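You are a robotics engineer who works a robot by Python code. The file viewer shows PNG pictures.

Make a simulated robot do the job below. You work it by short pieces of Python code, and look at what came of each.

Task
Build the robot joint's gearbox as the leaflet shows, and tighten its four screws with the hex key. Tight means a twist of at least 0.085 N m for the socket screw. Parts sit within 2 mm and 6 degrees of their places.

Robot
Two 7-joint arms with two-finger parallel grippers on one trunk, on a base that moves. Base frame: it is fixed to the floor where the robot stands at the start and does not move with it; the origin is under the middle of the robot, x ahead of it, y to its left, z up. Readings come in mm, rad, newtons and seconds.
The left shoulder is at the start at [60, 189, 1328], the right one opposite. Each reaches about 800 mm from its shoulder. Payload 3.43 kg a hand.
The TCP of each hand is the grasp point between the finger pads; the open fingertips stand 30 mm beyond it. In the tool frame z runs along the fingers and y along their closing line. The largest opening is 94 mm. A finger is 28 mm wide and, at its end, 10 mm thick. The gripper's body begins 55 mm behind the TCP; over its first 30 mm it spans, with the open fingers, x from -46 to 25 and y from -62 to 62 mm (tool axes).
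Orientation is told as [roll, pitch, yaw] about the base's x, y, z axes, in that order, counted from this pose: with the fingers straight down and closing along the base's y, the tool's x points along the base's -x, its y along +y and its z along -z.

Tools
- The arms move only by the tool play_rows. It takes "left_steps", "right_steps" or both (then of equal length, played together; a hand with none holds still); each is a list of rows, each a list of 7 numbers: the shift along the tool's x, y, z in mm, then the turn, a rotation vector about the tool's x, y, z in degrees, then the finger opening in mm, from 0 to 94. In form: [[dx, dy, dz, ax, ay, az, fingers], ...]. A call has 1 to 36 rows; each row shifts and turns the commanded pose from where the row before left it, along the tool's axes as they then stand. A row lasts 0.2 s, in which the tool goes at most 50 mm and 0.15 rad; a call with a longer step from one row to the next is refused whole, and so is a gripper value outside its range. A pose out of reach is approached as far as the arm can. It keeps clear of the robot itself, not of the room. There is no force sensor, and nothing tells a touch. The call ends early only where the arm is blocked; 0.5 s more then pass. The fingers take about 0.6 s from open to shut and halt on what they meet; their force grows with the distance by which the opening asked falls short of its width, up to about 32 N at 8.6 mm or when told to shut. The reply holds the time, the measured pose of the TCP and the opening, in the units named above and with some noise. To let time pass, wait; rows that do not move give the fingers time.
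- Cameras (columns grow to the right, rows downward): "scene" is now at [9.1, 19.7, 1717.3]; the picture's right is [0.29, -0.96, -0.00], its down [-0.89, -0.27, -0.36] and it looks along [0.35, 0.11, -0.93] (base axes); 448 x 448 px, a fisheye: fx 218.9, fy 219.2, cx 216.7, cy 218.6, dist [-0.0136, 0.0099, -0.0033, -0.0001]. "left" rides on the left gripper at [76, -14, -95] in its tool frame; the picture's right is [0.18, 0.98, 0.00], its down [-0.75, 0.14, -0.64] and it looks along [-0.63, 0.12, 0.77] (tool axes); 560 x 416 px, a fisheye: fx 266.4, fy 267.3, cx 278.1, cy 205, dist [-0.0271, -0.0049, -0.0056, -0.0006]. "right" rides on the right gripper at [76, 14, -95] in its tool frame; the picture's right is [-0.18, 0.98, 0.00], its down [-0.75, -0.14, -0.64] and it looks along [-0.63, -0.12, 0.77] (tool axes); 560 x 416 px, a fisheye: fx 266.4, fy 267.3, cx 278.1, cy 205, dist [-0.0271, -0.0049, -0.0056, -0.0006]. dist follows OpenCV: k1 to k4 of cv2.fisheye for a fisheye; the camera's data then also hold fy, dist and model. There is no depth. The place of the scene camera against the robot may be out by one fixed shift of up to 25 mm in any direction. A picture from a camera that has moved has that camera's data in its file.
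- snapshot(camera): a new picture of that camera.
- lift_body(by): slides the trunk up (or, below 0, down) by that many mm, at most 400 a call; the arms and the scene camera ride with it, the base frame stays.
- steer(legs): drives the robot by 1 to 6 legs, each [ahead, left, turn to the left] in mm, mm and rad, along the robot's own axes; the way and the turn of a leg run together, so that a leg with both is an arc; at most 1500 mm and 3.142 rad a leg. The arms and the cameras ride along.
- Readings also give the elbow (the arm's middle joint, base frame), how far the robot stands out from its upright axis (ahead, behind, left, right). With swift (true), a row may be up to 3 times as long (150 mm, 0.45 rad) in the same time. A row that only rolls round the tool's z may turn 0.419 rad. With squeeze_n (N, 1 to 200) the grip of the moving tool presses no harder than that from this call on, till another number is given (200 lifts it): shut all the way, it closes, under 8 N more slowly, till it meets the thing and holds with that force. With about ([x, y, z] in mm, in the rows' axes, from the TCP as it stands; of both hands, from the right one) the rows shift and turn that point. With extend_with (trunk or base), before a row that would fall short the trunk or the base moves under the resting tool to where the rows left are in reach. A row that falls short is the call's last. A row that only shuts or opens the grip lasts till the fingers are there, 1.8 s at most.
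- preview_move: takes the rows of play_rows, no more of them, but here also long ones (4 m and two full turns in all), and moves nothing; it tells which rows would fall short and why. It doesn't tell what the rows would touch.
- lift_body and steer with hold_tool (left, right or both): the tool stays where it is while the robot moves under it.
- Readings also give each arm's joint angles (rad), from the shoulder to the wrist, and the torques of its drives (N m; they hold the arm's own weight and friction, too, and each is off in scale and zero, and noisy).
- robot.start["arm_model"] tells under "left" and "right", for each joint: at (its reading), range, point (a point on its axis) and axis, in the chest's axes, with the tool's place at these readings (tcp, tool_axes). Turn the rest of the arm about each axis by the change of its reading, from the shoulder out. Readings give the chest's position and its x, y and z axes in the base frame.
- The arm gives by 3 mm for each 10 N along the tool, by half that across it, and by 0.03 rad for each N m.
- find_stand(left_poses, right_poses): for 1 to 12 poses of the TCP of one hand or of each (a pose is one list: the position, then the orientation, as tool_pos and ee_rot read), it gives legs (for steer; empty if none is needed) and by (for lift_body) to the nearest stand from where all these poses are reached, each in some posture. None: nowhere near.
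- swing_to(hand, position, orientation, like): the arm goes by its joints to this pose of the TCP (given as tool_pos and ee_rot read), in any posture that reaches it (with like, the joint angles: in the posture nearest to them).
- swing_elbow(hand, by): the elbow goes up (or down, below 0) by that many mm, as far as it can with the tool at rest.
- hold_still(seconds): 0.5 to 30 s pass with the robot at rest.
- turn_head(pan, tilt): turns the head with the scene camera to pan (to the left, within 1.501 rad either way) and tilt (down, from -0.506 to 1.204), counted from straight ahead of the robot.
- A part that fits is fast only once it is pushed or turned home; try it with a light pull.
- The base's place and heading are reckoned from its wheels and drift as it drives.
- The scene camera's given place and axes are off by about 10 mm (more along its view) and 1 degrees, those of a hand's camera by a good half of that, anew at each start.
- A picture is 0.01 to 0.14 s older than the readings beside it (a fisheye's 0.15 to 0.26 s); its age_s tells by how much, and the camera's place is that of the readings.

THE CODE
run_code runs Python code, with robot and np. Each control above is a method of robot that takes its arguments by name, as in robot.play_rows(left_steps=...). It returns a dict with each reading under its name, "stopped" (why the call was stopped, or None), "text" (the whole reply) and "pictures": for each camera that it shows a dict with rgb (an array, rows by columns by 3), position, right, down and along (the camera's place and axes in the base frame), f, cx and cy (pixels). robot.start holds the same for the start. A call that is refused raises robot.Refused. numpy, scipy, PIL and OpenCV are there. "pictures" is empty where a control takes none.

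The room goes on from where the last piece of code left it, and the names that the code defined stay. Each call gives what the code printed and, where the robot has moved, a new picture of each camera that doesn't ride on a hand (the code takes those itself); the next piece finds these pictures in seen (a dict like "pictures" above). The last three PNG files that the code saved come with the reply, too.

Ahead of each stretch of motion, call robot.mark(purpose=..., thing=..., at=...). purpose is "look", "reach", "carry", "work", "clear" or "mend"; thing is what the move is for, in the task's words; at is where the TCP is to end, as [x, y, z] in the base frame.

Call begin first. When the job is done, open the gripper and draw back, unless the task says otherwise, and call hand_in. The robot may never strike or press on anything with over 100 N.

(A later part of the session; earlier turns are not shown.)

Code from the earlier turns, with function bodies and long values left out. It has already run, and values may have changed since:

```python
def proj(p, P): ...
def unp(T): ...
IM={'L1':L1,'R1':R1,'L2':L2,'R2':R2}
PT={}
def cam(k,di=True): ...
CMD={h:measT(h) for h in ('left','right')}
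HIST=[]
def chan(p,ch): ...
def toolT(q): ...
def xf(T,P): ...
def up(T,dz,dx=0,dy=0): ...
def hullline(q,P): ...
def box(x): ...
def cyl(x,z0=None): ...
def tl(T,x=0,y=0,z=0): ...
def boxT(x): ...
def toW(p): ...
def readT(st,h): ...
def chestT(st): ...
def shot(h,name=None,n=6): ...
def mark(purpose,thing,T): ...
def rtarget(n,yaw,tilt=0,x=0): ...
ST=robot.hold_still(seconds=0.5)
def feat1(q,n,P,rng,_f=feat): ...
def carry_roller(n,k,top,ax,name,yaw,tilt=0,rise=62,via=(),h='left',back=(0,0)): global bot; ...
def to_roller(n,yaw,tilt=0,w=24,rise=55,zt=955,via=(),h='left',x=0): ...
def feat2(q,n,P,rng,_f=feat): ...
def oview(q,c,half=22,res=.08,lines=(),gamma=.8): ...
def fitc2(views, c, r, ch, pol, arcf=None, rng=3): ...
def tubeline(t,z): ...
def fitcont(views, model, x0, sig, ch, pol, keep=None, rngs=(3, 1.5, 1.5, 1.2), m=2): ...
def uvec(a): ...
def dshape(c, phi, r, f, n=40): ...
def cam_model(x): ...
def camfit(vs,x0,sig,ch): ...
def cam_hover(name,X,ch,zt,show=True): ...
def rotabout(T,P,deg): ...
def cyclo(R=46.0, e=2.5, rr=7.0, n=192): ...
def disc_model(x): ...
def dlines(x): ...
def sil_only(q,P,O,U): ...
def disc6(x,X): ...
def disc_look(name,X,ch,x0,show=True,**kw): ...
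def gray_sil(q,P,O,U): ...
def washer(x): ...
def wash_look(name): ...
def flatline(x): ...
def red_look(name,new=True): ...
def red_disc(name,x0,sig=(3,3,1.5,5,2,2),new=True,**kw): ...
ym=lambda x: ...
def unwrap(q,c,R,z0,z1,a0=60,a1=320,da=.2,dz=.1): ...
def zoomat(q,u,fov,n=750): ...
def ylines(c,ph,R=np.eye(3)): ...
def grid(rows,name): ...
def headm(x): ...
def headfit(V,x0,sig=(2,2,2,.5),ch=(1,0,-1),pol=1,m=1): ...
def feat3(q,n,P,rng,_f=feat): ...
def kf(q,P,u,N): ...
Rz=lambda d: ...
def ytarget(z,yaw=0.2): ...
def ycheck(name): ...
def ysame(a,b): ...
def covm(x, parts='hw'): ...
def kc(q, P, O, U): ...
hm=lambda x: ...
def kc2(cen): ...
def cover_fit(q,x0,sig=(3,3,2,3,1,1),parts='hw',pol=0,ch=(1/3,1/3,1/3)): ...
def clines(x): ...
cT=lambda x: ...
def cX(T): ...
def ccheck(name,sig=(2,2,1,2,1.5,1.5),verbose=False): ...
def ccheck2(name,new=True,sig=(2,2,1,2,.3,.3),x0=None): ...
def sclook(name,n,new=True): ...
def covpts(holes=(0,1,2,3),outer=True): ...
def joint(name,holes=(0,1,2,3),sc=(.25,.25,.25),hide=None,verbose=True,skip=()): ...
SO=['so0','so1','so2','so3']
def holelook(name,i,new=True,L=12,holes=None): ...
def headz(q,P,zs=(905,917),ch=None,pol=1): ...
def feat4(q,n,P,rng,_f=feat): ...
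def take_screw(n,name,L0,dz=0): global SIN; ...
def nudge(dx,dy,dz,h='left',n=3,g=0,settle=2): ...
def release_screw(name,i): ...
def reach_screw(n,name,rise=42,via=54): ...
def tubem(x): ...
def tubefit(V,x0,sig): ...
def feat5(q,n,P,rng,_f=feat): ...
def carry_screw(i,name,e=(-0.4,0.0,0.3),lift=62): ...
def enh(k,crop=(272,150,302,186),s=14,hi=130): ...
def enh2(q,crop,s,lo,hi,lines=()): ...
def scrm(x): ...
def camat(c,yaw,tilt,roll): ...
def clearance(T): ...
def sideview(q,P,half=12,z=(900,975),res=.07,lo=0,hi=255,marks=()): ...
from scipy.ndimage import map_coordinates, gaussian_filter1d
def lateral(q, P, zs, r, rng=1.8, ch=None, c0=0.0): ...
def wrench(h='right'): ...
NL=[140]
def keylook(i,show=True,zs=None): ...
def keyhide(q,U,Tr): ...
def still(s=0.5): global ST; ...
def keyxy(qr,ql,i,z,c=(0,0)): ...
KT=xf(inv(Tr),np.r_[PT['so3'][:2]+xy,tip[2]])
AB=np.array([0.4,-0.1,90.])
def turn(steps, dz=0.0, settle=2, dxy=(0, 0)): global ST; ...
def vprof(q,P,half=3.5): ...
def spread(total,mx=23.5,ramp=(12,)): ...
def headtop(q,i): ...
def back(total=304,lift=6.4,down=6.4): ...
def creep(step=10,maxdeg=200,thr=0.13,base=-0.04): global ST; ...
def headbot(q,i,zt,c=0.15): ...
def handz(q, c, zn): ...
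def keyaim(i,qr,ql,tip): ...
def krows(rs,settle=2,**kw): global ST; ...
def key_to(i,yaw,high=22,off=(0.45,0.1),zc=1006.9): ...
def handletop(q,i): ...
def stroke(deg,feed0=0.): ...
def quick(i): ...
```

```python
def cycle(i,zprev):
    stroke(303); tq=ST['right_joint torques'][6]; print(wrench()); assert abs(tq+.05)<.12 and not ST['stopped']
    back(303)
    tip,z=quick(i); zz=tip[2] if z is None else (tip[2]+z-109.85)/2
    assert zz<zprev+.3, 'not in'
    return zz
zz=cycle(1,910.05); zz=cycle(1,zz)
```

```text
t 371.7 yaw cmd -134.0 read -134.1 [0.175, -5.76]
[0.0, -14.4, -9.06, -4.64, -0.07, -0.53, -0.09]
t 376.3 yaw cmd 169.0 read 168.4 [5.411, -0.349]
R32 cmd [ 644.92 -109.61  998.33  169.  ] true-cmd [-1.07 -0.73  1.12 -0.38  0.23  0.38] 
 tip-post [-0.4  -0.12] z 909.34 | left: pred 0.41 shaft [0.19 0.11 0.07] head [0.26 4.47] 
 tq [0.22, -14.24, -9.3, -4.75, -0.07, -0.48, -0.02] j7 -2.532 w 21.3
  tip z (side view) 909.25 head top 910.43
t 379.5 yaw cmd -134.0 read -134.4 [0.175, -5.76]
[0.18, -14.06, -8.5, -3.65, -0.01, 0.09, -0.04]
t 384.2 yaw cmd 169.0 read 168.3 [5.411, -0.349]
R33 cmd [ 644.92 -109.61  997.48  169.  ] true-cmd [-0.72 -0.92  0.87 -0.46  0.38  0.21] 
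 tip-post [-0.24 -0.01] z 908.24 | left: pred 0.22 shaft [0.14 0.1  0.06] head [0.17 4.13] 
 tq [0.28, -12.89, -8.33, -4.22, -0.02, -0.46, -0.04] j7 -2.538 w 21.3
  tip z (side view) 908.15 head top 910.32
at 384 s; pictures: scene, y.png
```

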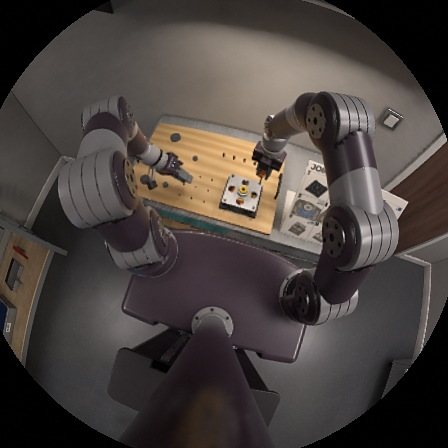

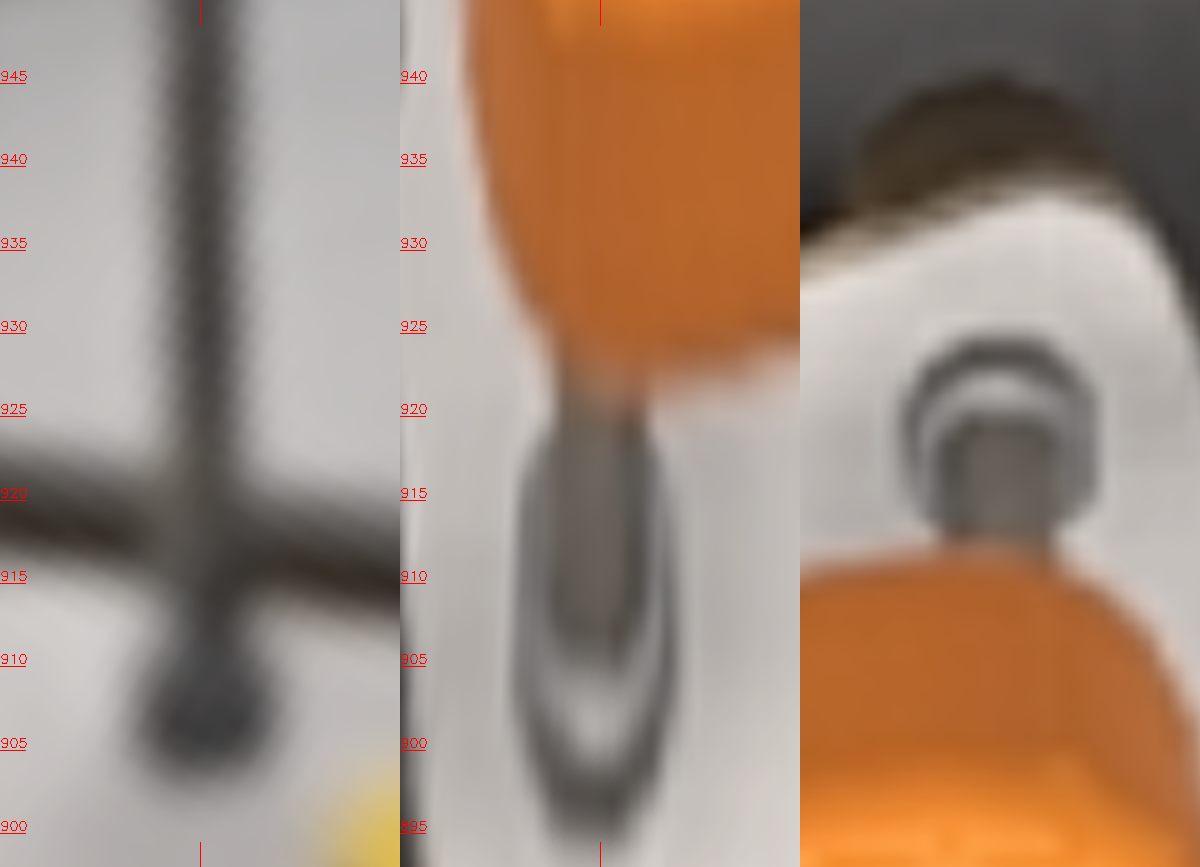

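```python
stroke(303); print(wrench()); assert abs(ST['right_joint torques'][6]+.05)<.12
back(303,down=5.9)
tip,z=quick(1); assert tip[2]<908.3
stroke(165); print(wrench()); assert abs(ST['right_joint torques'][6]+.05)<.12
creep(step=15,maxdeg=140,thr=0.16,base=-0.05)
tip,z=quick(1); print(headbot(cam('L%d'%(NL[0]-1)),1,909))
```

```text
t 387.4 yaw cmd -134.0 read -134.1 [0.175, -5.76]
[0.4, -12.9, -9.0, -4.29, 0.02, 0.16, -0.06]
t 392.1 yaw cmd 169.0 read 168.4 [5.411, -0.349]
R34 cmd [ 644.92 -109.61  997.14  169.  ] true-cmd [-1.02 -0.46  0.3  -0.34  0.24  0.39] 
 tip-post [-0.38  0.13] z 907.33 | left: pred 0.27 shaft [0.18 0.09 0.08] head [0.13 3.94] 
 tq [0.21, -14.08, -9.39, -4.68, -0.01, -0.36, -0.04] j7 -2.529 w 21.3
  tip z (side view) 907.05 head top 908.77
t 394.1 yaw cmd 4.0 read 3.6 [2.618, -3.316]
[0.41, -13.93, -9.17, -4.72, 0.08, -0.45, -0.05]
[(15, -0.06, np.float64(-0.3), 21.3), (30, -0.06, np.float64(-0.5), 21.3), (45, -0.02, np.float64(-0.4), 21.3), (60, -0.02, np.float64(-0.4), 21.3), (75, -0.04, np.float64(-0.2), 21.3), (90, -0.01, np.float64(-0.3), 21.3), (105, 0.02, np.float64(-0.2), 21.3), (120, 0.13, np.float64(0.2), 21.3)] 398.9
R35 cmd [ 645.24 -109.99  996.35 -116.  ] true-cmd [-0.75  0.18 -0.84  0.08  0.16  0.01] 
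 tip-post [0.12 1.17] z 905.4 | left: pred -0.67 shaft [ 0.06  0.01 -0.02] head [0.08 3.67] 
 tq [-0.37, -14.32, -8.81, -3.97, 0.15, -0.13, 0.13] j7 2.433 w 21.3
  tip z (side view) 907.65 head top 908.39
[903.49, 903.92, 903.88]
at 399 s; pictures: scene, y.png
```

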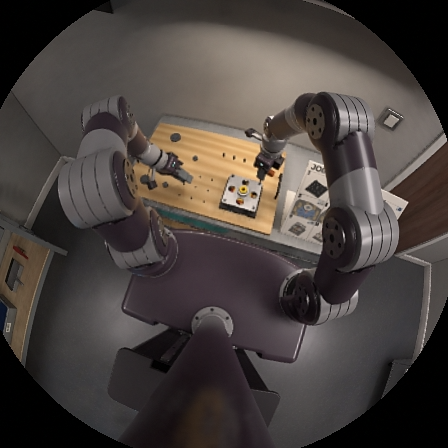

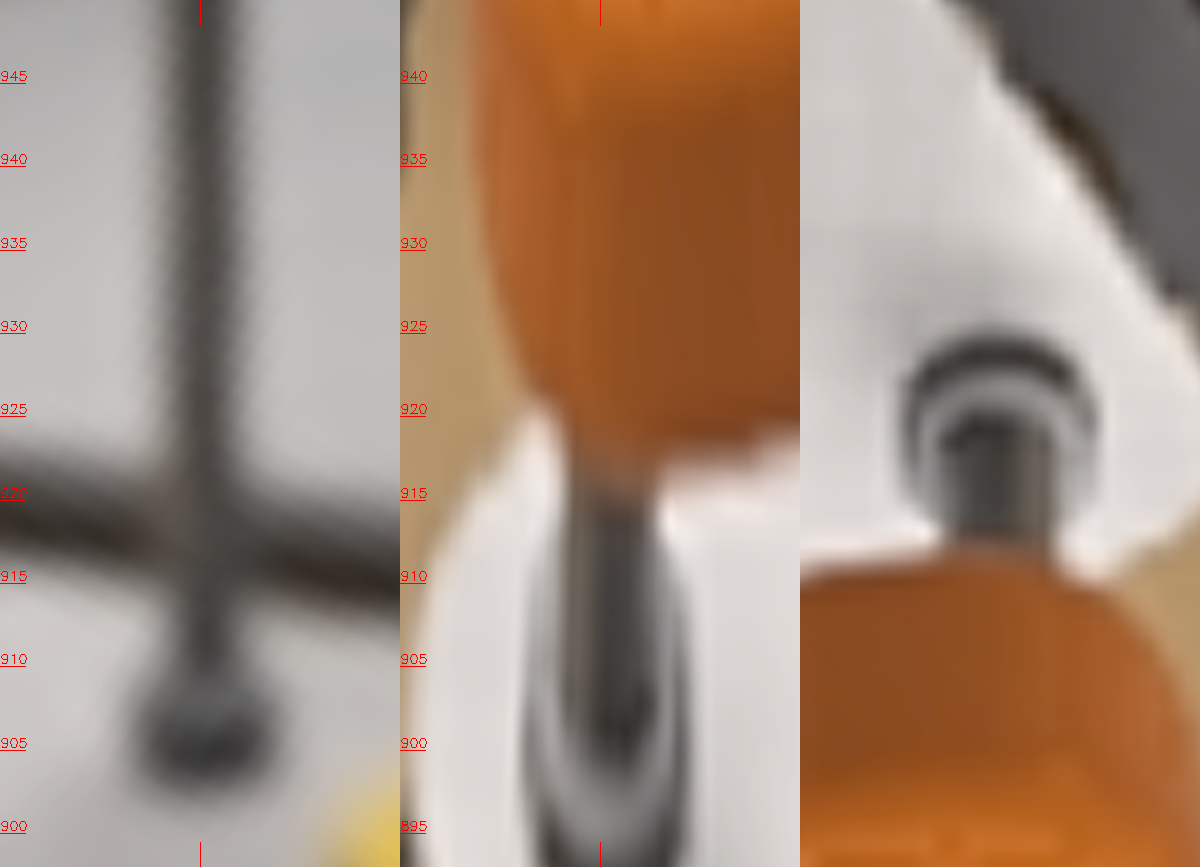

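```python
creep(step=6,maxdeg=6,thr=0.16,base=-0.05); print(wrench())
assert ST['right_joint torques'][6]>0.11
key_to(2,196,high=10,off=(0.5,0.7),zc=1007.2)
qr,ql,Tr,tip=keylook(2); xy,hx=keyaim(2,qr,ql,tip); print(handletop(ql,2))
```

```text
[(6, 0.19, np.float64(0.1), 21.3)] 399.5
[-0.83, -13.65, -8.95, -4.0, 0.41, 0.23, 0.19]
t 404.5 yaw cmd -164.0 read -164.7 [5.76, -0.175]
[ 645.44   -6.13 1007.2  -164.     -0.      0.  ] [ 645.44   -6.13 1007.2  -164.     -0.      0.  ]
R36 cmd [ 645.44   -6.13 1007.2  -164.  ] true-cmd [-0.16 -0.36 -3.01 -0.56  0.26  0.25] 
 tip-post [0.53 0.16] z 914.08 | left: pred -0.51 shaft [-0.81 -0.73 -0.8 ] head [0.3  4.43] 
 tq [-0.1, -20.32, -12.92, -6.65, 0.06, 0.08, -0.02] j7 -2.798 w 21.3
  L [[-0.81, -0.73, -0.8], [2.43, 2.45, 2.47]] R [[0.16, 0.64], [2.78, 3.22]]
  key [0.62 0.49] pnp [0.53 0.16] head [-0.32 -0.07] [[0.29 4.43]] [[0.05, -0.09], [4.53, 4.96]]
1024.12
at 405 s; pictures: scene, y.png
```

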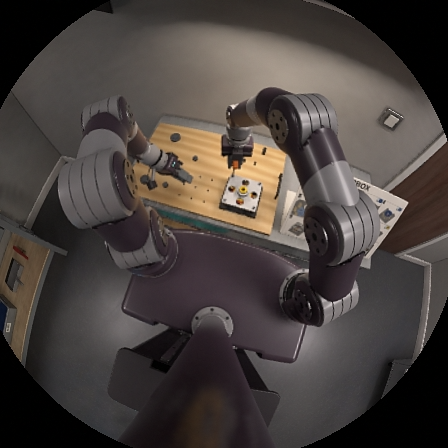

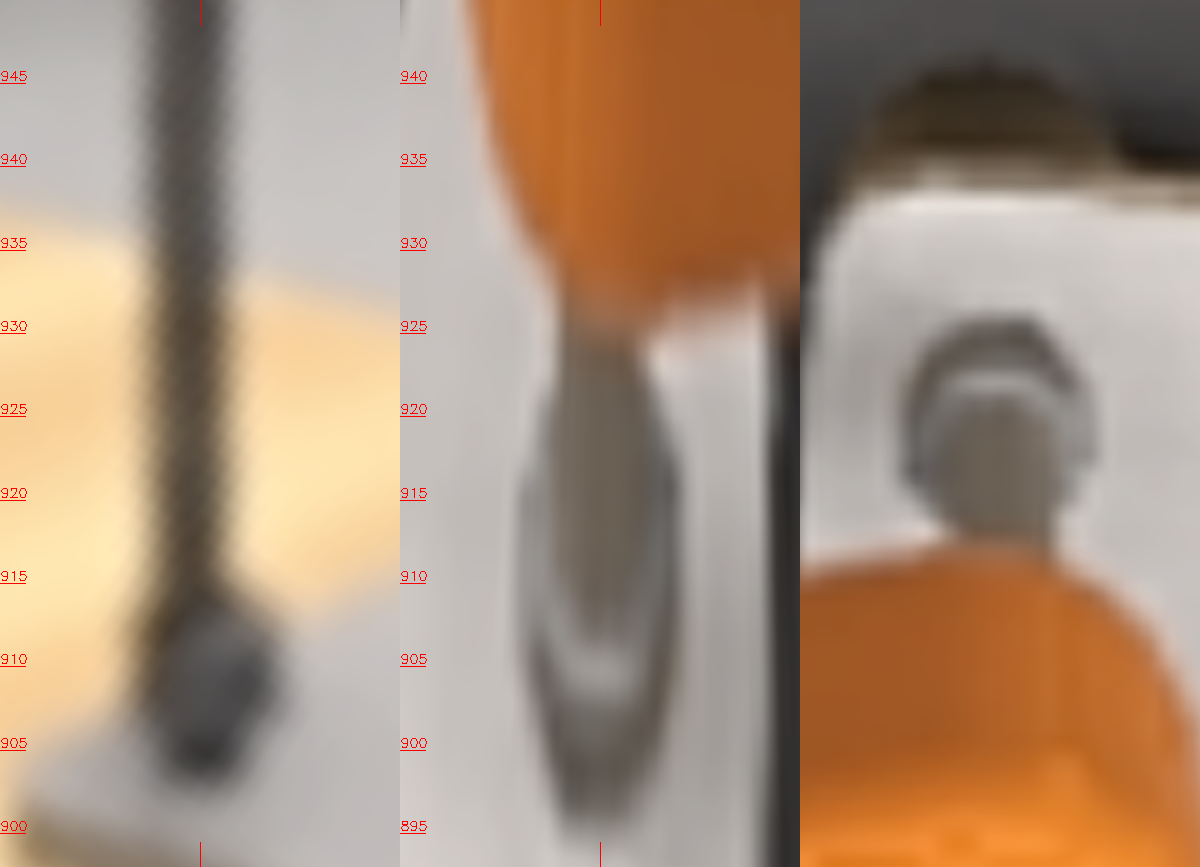

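```python
CMD['right']=up(CMD['right'],-1.2)
mark('work','socket screw (far left)',up(CMD['right'],-3.8,-.75,0))
krows([(0,0,-.75,0),(0,-1.0),(0,-1.4),(0,-1.4)]+[(12,0)]*5,settle=3)
tip,z=quick(2)
```

```text
t 407.0 yaw cmd 136.0 read 135.5 [4.712, -1.222]
R37 cmd [ 644.68   -5.72 1002.2   136.  ] true-cmd [-0.3  -0.54 -1.45 -0.39  0.14  0.05] 
 tip-post [-0.24  0.42] z 910.64 | left: pred -0.08 shaft [0.12 0.16 0.1 ] head [0.19 4.51] 
 tq [0.06, -18.73, -12.13, -5.83, 0.01, 0.71, -0.09] j7 -1.756 w 21.3
  tip z (side view) 910.75 head top 912.19
at 407 s; pictures: scene, y.png
```

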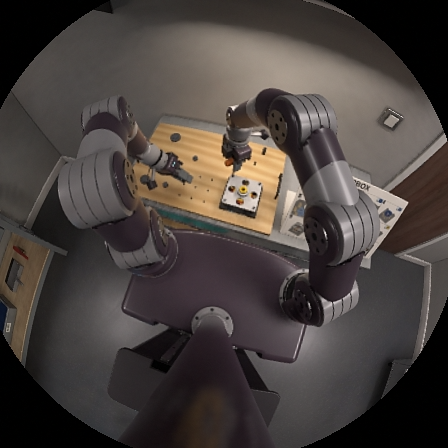

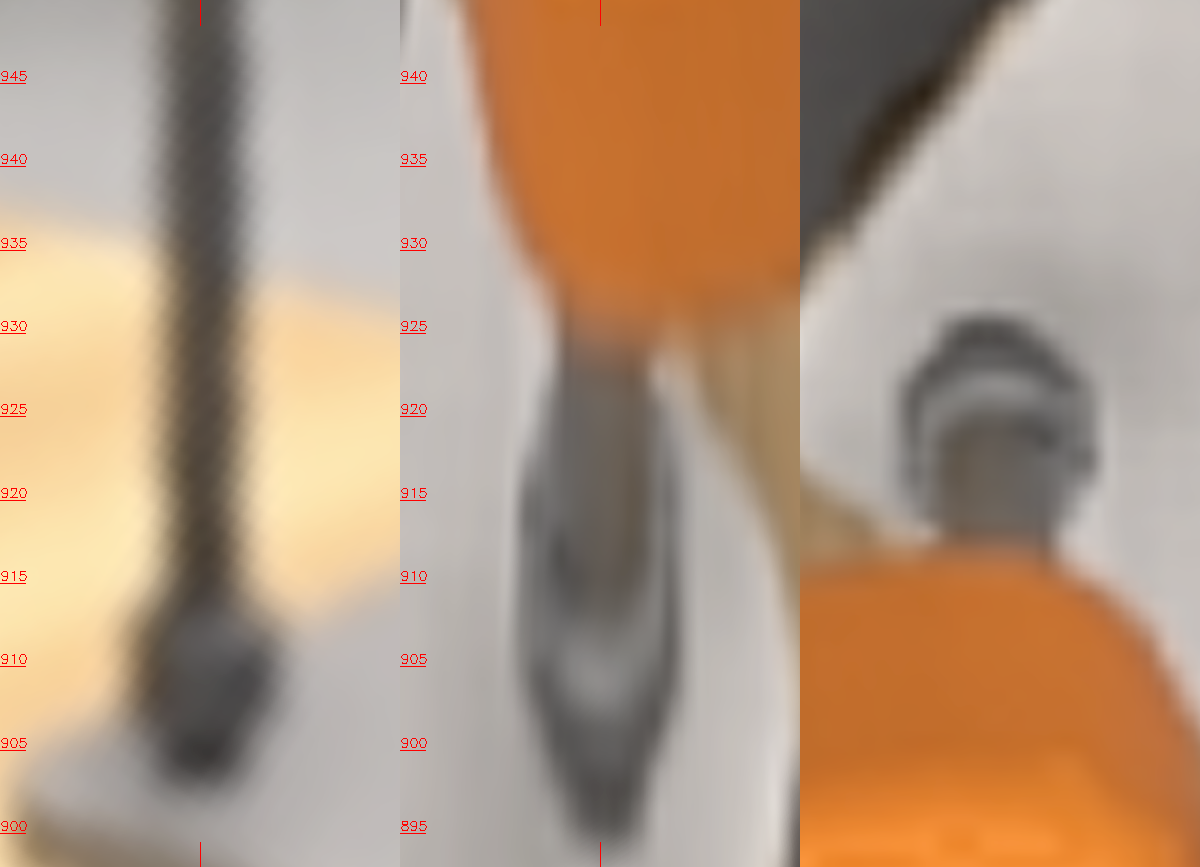

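```python
stroke(264,feed0=1.9); print(wrench())
back(303)
tip,z=quick(2); zz=tip[2]; assert zz<910.6
for k in range(3): zz=cycle(2,zz)
```

```text
t 410.0 yaw cmd -128.0 read -128.5 [0.0, -5.76]
[-0.03, -17.36, -9.72, -4.19, -0.01, 0.34, -0.07]
t 414.6 yaw cmd 175.0 read 174.2 [5.411, -0.524]
R38 cmd [644.63  -5.99 999.57 175.  ] true-cmd [-1.15 -0.23 -0.05 -0.58 -0.06  0.21] 
 tip-post [-0.83  0.4 ] z 909.41 | left: pred 0.39 shaft [0.41 0.4  0.45] head [0.28 4.5 ] 
 tq [-0.08, -16.72, -9.86, -4.49, 0.08, 0.4, -0.06] j7 -2.423 w 21.3
  tip z (side view) 909.85 head top 911.34
t 417.9 yaw cmd -128.0 read -128.5 [0.0, -5.76]
[0.29, -15.32, -9.88, -5.17, 0.13, -0.21, -0.02]
t 422.5 yaw cmd 175.0 read 174.4 [5.411, -0.524]
R39 cmd [644.63  -5.99 998.73 175.  ] true-cmd [-0.88 -0.45  0.03 -0.4  -0.    0.15] 
 tip-post [-0.63  0.28] z 908.64 | left: pred 0.31 shaft [0.23 0.24 0.33] head [0.17 4.65] 
 tq [-0.07, -15.47, -9.2, -4.33, 0.05, 0.12, -0.06] j7 -2.429 w 21.3
  tip z (side view) 908.75 head top 910.6
t 425.8 yaw cmd -128.0 read -128.5 [0.0, -5.76]
[0.17, -16.18, -9.53, -4.79, 0.16, -0.46, -0.02]
t 430.4 yaw cmd 175.0 read 174.5 [5.411, -0.524]
R40 cmd [644.63  -5.99 997.88 175.  ] true-cmd [-0.66 -0.5   0.15 -0.35  0.1   0.14] 
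 tip-post [-0.58  0.27] z 907.93 | left: pred 0.28 shaft [0.3  0.25 0.35] head [0.2  4.38] 
 tq [0.08, -15.79, -8.89, -3.91, 0.01, 0.06, -0.05] j7 -2.433 w 21.3
  tip z (side view) 907.94 head top 909.82
t 433.7 yaw cmd -128.0 read -128.6 [0.0, -5.76]
[-0.63, -14.9, -9.58, -4.78, 0.29, 0.12, -0.1]
t 438.3 yaw cmd 175.0 read 174.1 [5.411, -0.524]
R41 cmd [644.63  -5.99 997.04 175.  ] true-cmd [-1.11 -0.19  0.05 -0.53 -0.15  0.32] 
 tip-post [-0.66  0.25] z 906.99 | left: pred 0.35 shaft [0.41 0.35 0.44] head [0.02 4.03] 
 tq [0.01, -15.65, -8.88, -3.69, 0.14, 0.48, -0.09] j7 -2.421 w 21.3
  tip z (side view) 906.85 head top 908.99
at 438 s; pictures: scene, y.png
```

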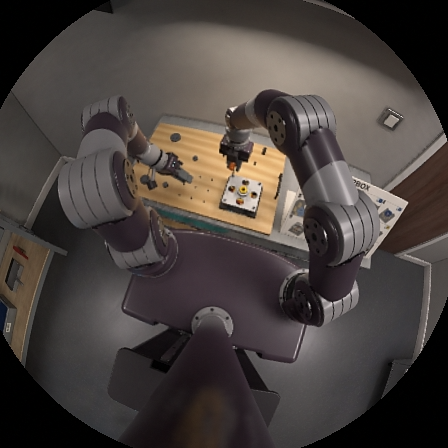

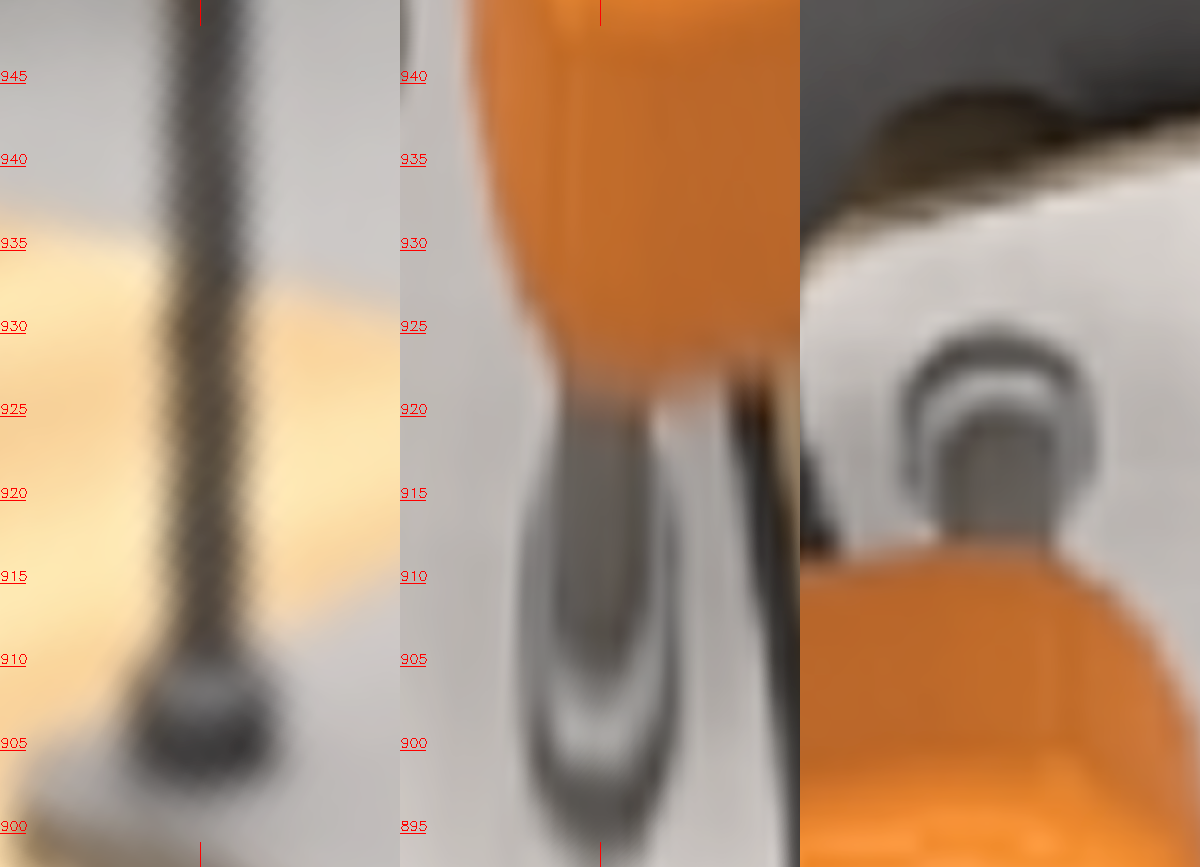

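```python
stroke(200); print(wrench()); assert abs(ST['right_joint torques'][6]+.05)<.12
creep(step=15,maxdeg=100,thr=0.16,base=-0.05)
tip,z=quick(2); print(headbot(cam('L%d'%(NL[0]-1)),2,909),ST["right joints allow a turn about the tool's z of"])
```

```text
t 440.7 yaw cmd -25.0 read -25.5 [1.92, -4.014]
[-0.5, -14.45, -7.81, -3.47, 0.45, -0.16, -0.03]
[(15, -0.04, np.float64(-0.6), 21.3), (30, -0.02, np.float64(-0.5), 21.3), (45, -0.01, np.float64(-0.5), 21.3), (60, -0.02, np.float64(-0.4), 21.3), (75, 0.0, np.float64(-0.4), 21.3), (90, 0.01, np.float64(-0.2), 21.3), (105, 0.24, np.float64(0.0), 21.3)] 445.0
R42 cmd [ 644.86   -6.29  996.19 -130.  ] true-cmd [-0.67 -0.86 -0.11  1.86  0.05  0.08] 
 tip-post [-0.5   0.09] z 905.98 | left: pred 0.33 shaft [0.19 0.26 0.25] head [-0.05  3.67] 
 tq [0.02, -13.39, -7.92, -3.44, 0.13, 0.39, 0.24] j7 2.88 w 21.3
  tip z (side view) 906.75 head top 908.43
[903.54, 903.87, 903.79] [0.0, -5.76]
at 445 s; pictures: scene, y.png
```

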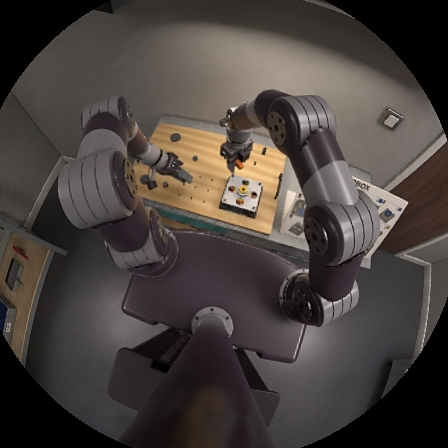

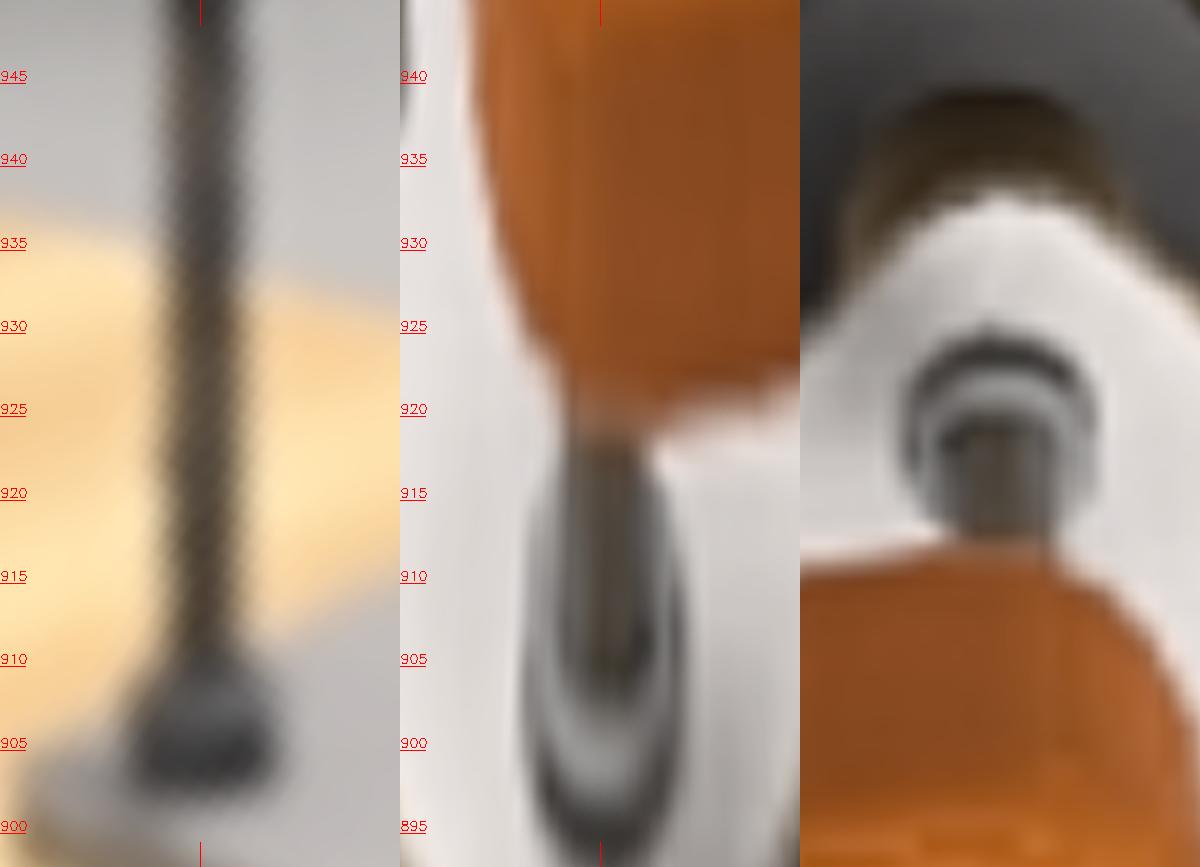

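```python
print(unp(CMD['right']),unp(CMD['left']))
print({k:v for k,v in ST.items() if k not in('pictures','text')} if isinstance(ST,dict) else ST)
```

```text
[ 644.86   -6.29  996.19 -130.     -0.      0.  ] [569.55 161.92 943.97  -3.    12.   -33.  ]
{'stopped': None, 'clock': 445.0, 'left_tool_pos': [591.3, -24.3, 943.3], 'left_ee_rot': [-0.578, -0.214, -0.368], 'left_gripper_width': 22.9, 'left_joint angles': [0.557, 0.145, 1.361, 1.236, 0.862, 0.81, -1.41], 'left_joint torques': [0.06, -8.29, -8.18, -2.71, 0.35, 0.53, 0.0], 'left_elbow': [462.4, 58.3, 1347.2], 'right_tool_pos': [610.7, -207.8, 997.5], 'right_ee_rot': [0.0, 0.001, -2.583], 'right_gripper_width': 21.3, 'right_joint angles': [-0.616, 0.656, 0.459, 1.29, -0.002, 0.737, 2.88], 'right_joint torques': [0.02, -13.39, -7.92, -3.44, 0.13, 0.39, 0.24], 'right_elbow': [411.0, -269.8, 1380.4], "right joints allow a turn about the tool's z of": [0.0, -5.76], 'trunk travel left (down, up)': [-785.0, 205.0], 'robot x, y, heading': [166.2, -142.2, -0.314], 'stands out': [525.0, 249.0, 415.0, 279.0], 'chest position': [169.5, -145.0, 1215.0], 'chest axes': [[0.9498, -0.3128, -0.0008], [0.3128, 0.9498, -0.0012], [0.0012, 0.0008, 1.0]], 'head pan, tilt': [0.297, 1.201], 'odo': array([[1. , 0. , 0. , 0.2],
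       [0. , 1. , 0. , 1.3],
       [0. , 0. , 1. , 0. ],
       [0. , 0. , 0. , 1. ]])}
at 445 s; pictures: none, as the robot has not moved
```

```python
for s in HIST[-16:]:
    print(s['clock'],s['right_joint angles'][6],s['right_joint torques'][6],round(unp(readT(s,'right'))[3],1),s['right_gripper_width'],s["right joints allow a turn about the tool's z of"])
print(robot.start['arm_model']['right'])
# all readings with j7 near limit
print([(s['clock'],s['right_joint angles'][6],s['right_joint torques'][6]) for s in HIST if abs(s['right_joint angles'][6])>2.7])
```

```text
410.0 2.85 -0.07 -128.5 21.3 [0.0, -5.76]
414.6 -2.423 -0.06 174.2 21.3 [5.411, -0.524]
417.9 2.854 -0.02 -128.5 21.3 [0.0, -5.76]
422.5 -2.429 -0.06 174.4 21.3 [5.411, -0.524]
425.8 2.847 -0.02 -128.5 21.3 [0.0, -5.76]
430.4 -2.433 -0.05 174.5 21.3 [5.411, -0.524]
433.7 2.866 -0.1 -128.6 21.3 [0.0, -5.76]
438.3 -2.421 -0.09 174.1 21.3 [5.411, -0.524]
440.7 1.073 -0.03 -25.5 21.3 [1.92, -4.014]
441.4 1.328 -0.04 -40.6 21.3 [1.571, -4.189]
441.9 1.585 -0.02 -55.5 21.3 [1.396, -4.538]
442.5 1.847 -0.01 -70.5 21.3 [1.047, -4.712]
443.1 2.107 -0.02 -85.4 21.3 [0.873, -5.061]
443.7 2.367 0.0 -100.4 21.3 [0.524, -5.236]
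444.5 2.623 0.01 -115.2 21.3 [0.349, -5.585]
445.0 2.88 0.24 -130.0 21.3 [0.0, -5.76]
{'at': [0.28903, 0.10123, 0.37682, 2.21988, -0.00017, 0.44401, -0.28903], 'range': [[-2.25147, 2.25147], [-0.31416, 2.70526], [-0.45379, 1.65806], [0.03491, 2.56563], [-2.86234, 2.86234], [-2.00713, 0.95993], [-3.00197, 3.00197]], 'point': [[58.8, -188.2, -99.4], [58.7, -188.2, 0.6], [73.9, -192.7, 158.5], [173.3, -222.2, 283.7], [239.0, -241.7, 220.5], [314.9, -264.3, 54.4], [314.9, -264.4, -15.6]], 'axis': [[0.001, -0.0005, -1.0], [0.285, 0.9585, -0.0002], [0.285, 0.9585, -0.0002], [0.285, 0.9585, -0.0002], [0.4125, -0.1228, -0.9026], [0.2849, 0.9586, -0.0003], [0.0009, -0.0005, -1.0]], 'slides': [False, False, False, False, False, False, False], 'tcp': [315.1, -264.4, -150.6], 'tool_axes': [[-1.0, -0.0001, -0.0009], [-0.0001, 1.0, -0.0005], [0.0009, -0.0005, -1.0]]}
[(302.7, 2.789, -0.02), (311.0, 2.805, -0.05), (319.5, 2.798, -0.03), (337.6, 2.794, -0.07), (352.3, 2.829, 0.18), (352.8, 2.829, 0.14), (357.9, -2.901, -0.05), (363.7, 2.766, -0.06), (371.7, 2.742, -0.09), (379.5, 2.737, -0.04), (387.4, 2.742, -0.06), (404.5, -2.798, -0.02), (410.0, 2.85, -0.07), (417.9, 2.854, -0.02), (425.8, 2.847, -0.02), (433.7, 2.866, -0.1), (445.0, 2.88, 0.24)]
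at 445 s; pictures: none, as the robot has not moved
```

```python
key_to(0,190,high=22,off=(0.45,0.3),zc=1009)
qr,ql,Tr,tip=keylook(0); print(keyaim(0,qr,ql,tip))
```

```text
t 450.1 yaw cmd -170.0 read -170.6 [5.76, -0.175]
[ 540.97 -109.77 1009.   -170.     -0.      0.  ] [ 540.97 -109.77 1009.   -170.     -0.      0.  ]
R43 cmd [ 540.97 -109.77 1009.   -170.  ] true-cmd [-1.37  0.47 -1.75 -0.49  0.07  0.31] 
 tip-post [-0.43  0.54] z 917.14 | left: pred 0.31 shaft [0.01 0.02 0.21] head [0.34 4.46] 
 tq [-0.06, -13.12, -10.57, -4.83, 0.08, 0.08, -0.04] j7 -2.758 w 21.3
  L [[0.01, 0.02, 0.21], [2.16, 2.12, 2.23]] R [[0.58, 0.6], [2.79, 2.73]]
  key [-0.15  0.58] pnp [-0.43  0.54] head [-0.34 -0.06] [[0.35 4.43]] [[-0.08, -0.01], [4.53, 5.02]]
(array([-0.15,  0.58]), array([-0.34, -0.06]))
at 450 s; pictures: scene, y.png
```

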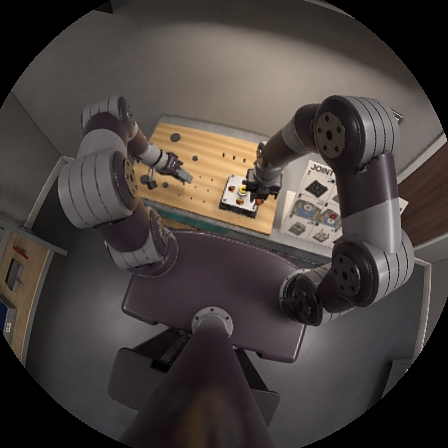

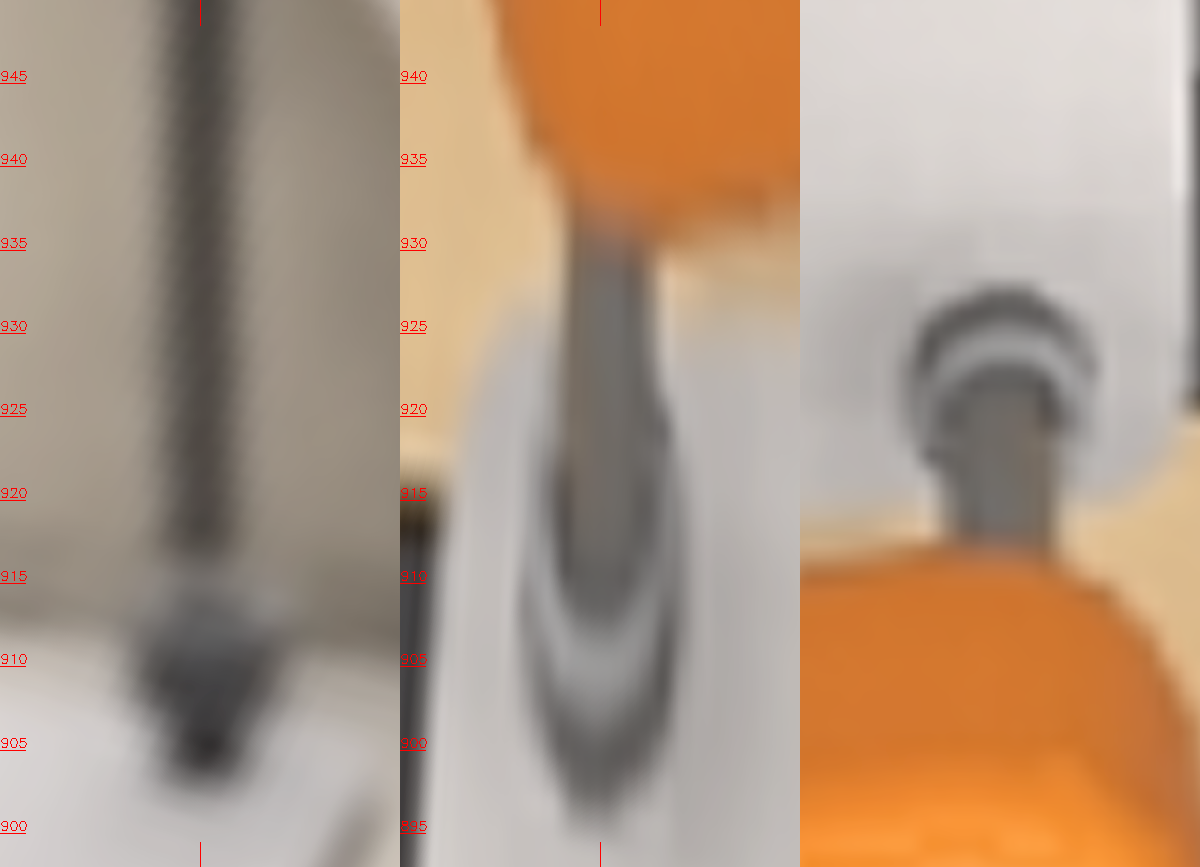

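```python
T=up(CMD['right'],-11)
mark('work','near-right socket screw, with the hex key',T)
krows([(0,-1.8,0,-0.42),(0,-1.7),(0,-1.7),(0,-1.6)]+[(12,0)]*5,settle=3)
tip,z=quick(0)
```

```text
t 452.6 yaw cmd 130.0 read 129.8 [4.712, -1.222]
R44 cmd [ 541.01 -109.78 1002.2   130.  ] true-cmd [-1.01  1.22 -0.19 -0.06 -0.07  0.42] 
 tip-post [-0.46  0.69] z 911.9 | left: pred 0.3 shaft [0.06 0.03 0.01] head [0.21 4.56] 
 tq [-0.08, -10.25, -8.1, -3.71, 0.07, -0.22, -0.01] j7 -1.714 w 21.3
  tip z (side view) 913.35 head top 912.2
at 453 s; pictures: scene, y.png
```

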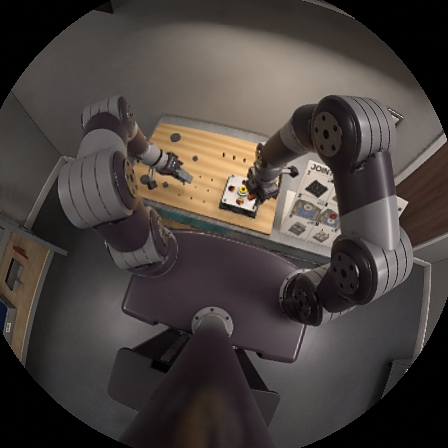

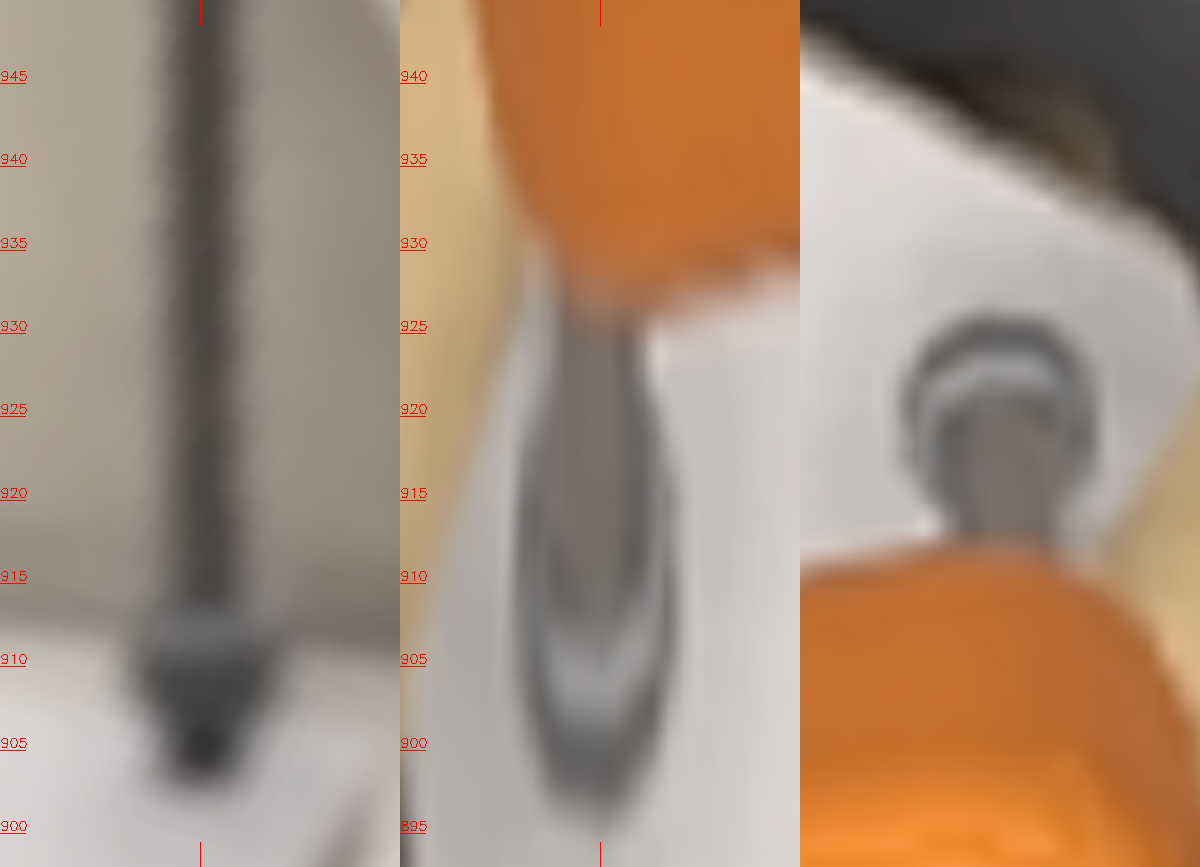

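```python
qr,ql,Tr,tip=keylook(0); print(keyaim(0,qr,ql,tip), handletop(ql,0)-109.85)
print(AB,KT, xf(CMD['right'],AB)-np.r_[PT['so0'][:2],0], xf(readT(ST,'right'),AB)-np.r_[PT['so0'][:2],0])
```

```text
R45 cmd [ 541.01 -109.78 1002.2   130.  ] true-cmd [-1.02  1.21 -0.18 -0.06 -0.08  0.42] 
 tip-post [-0.47  0.68] z 911.91 | left: pred 0.31 shaft [ 0.03  0.01 -0.  ] head [0.19 4.59] 
 tq [-0.08, -10.25, -8.1, -3.71, 0.07, -0.22, -0.01] j7 -1.714 w 21.3
  L [[0.03, 0.01, -0.0], [2.09, 2.1, 2.13]] R [[-0.25, 0.0], [3.24, 2.78]]
  key [ 0.06 -0.33] pnp [-0.47  0.68] head [-0.13 -0.26] [[0.19 4.55]] [[-0.23, -0.28], [4.73, 5.03]]
(array([ 0.06, -0.33]), array([-0.13, -0.26])) 913.35
[ 0.4 -0.1 90. ] [ 0.55 -0.18 90.11] [  0.83   0.05 912.2 ] [ -0.67  -0.54 912.7 ]
at 453 s; pictures: y.png
```

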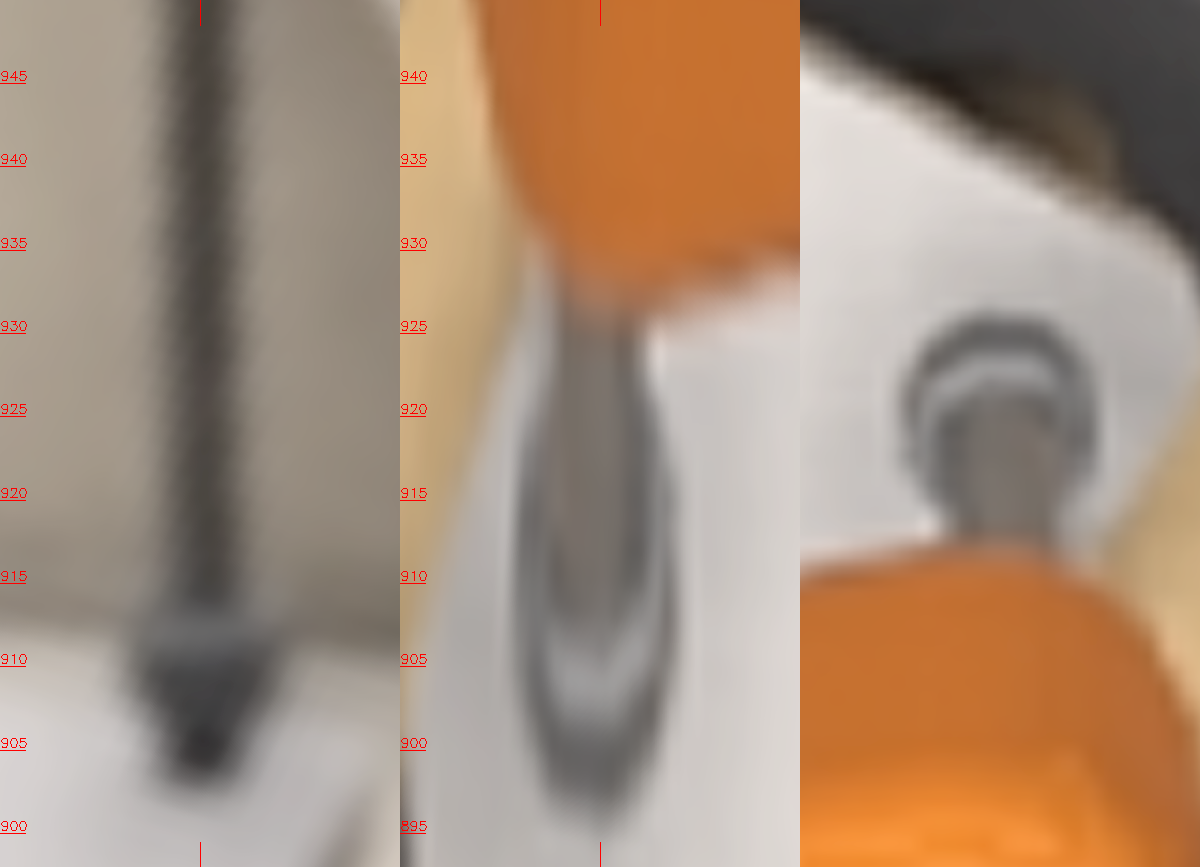

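```python
krows([(10,0,0.05,-0.3),(10,0,0.05,-0.25),(10,0),(10,0),(10,0),(10,0)],settle=3)
qr,ql,Tr,tip=keylook(0); print(keyaim(0,qr,ql,tip), handletop(ql,0)-109.85, headtop(ql,0))
```

```text
t 454.5 yaw cmd 70.0 read 69.6 [3.665, -2.269]
R46 cmd [ 541.49 -110.17 1002.2    70.  ] true-cmd [-0.4   0.83 -1.69 -0.3  -0.23  0.29] 
 tip-post [ 0.01 -0.02] z 910.41 | left: pred -0.0 shaft [-0.21 -0.27 -0.35] head [0.21 4.48] 
 tq [0.52, -12.79, -9.61, -3.99, 0.07, 0.0, -0.06] j7 -0.681 w 21.3
  L [[-0.21, -0.27, -0.35], [2.14, 2.11, 2.09]] R [[-0.7, -0.69], [3.01, 2.7]]
  key [-0.03  1.43] pnp [ 0.01 -0.02] head [-0.4  0.8] [[0.22 4.44]] [[-0.76, -0.7], [4.65, 4.71]]
(array([-0.03,  1.43]), array([-0.4,  0.8])) 910.9499999999999 912.24
at 455 s; pictures: scene, y.png
```

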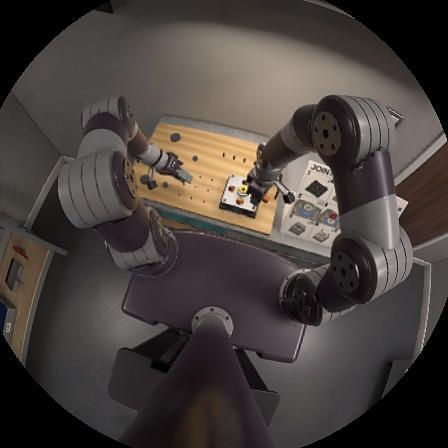

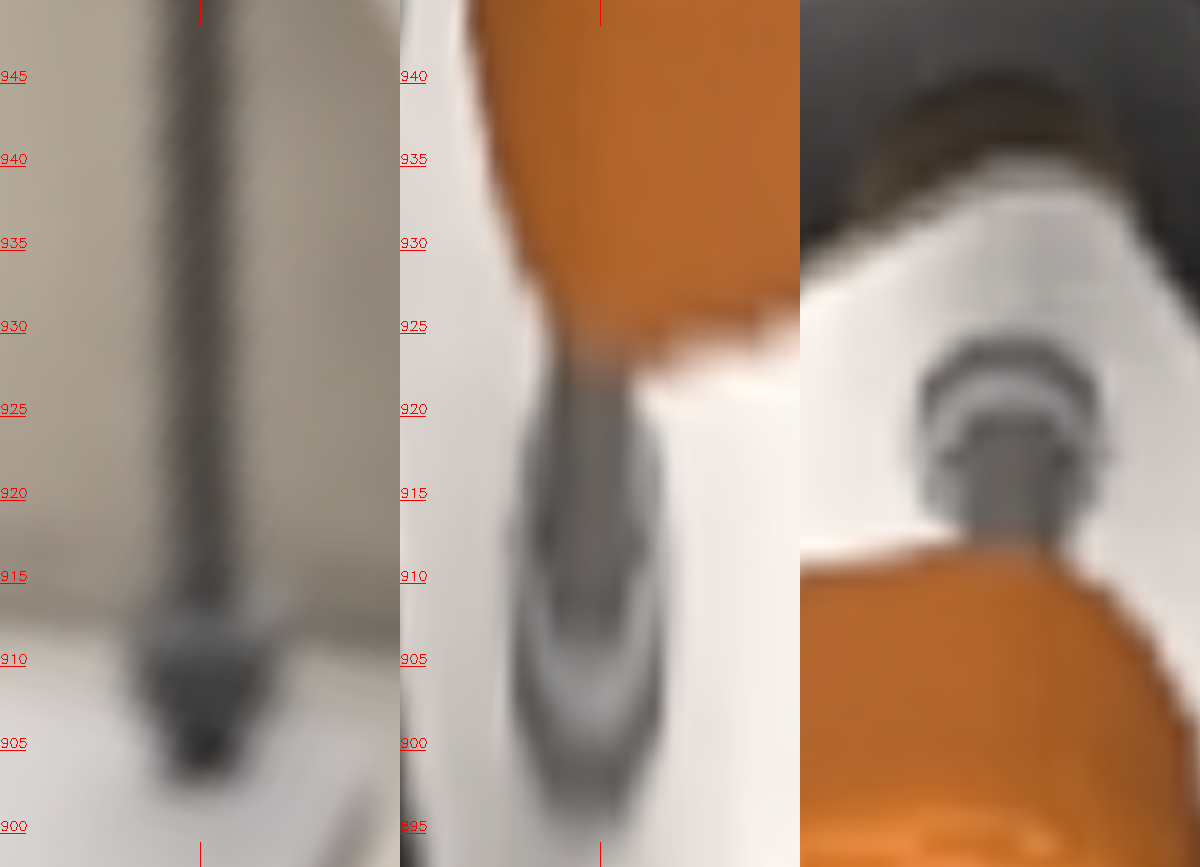

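```python
st=spread(201); krows([(a,-a/360.-(1.6/3 if k<3 else 0),-0.15/len(st),0.25/len(st)) for k,a in enumerate(st)],settle=0); print(wrench(),ST['right_joint angles'][6])
assert abs(ST['right_joint torques'][6]+.05)<.12 and not ST['stopped']
back(303)
tip,z=quick(0)
```

```text
t 456.9 yaw cmd -131.0 read -131.8 [0.175, -5.76]
[-0.11, -9.9, -6.97, -2.55, 0.05, 0.26, -0.06] 2.841
t 461.6 yaw cmd 172.0 read 171.4 [5.411, -0.524]
R47 cmd [ 540.89 -110.37 1000.04  172.  ] true-cmd [-1.32  0.39 -0.63 -0.31  0.26  0.09] 
 tip-post [-0.82  0.12] z 909.31 | left: pred 0.77 shaft [0.02 0.09 0.06] head [0.1  4.58] 
 tq [0.09, -10.98, -8.33, -3.67, -0.07, -0.11, -0.02] j7 -2.464 w 21.3
  tip z (side view) 908.95 head top 911.63
at 462 s; pictures: scene, y.png
```

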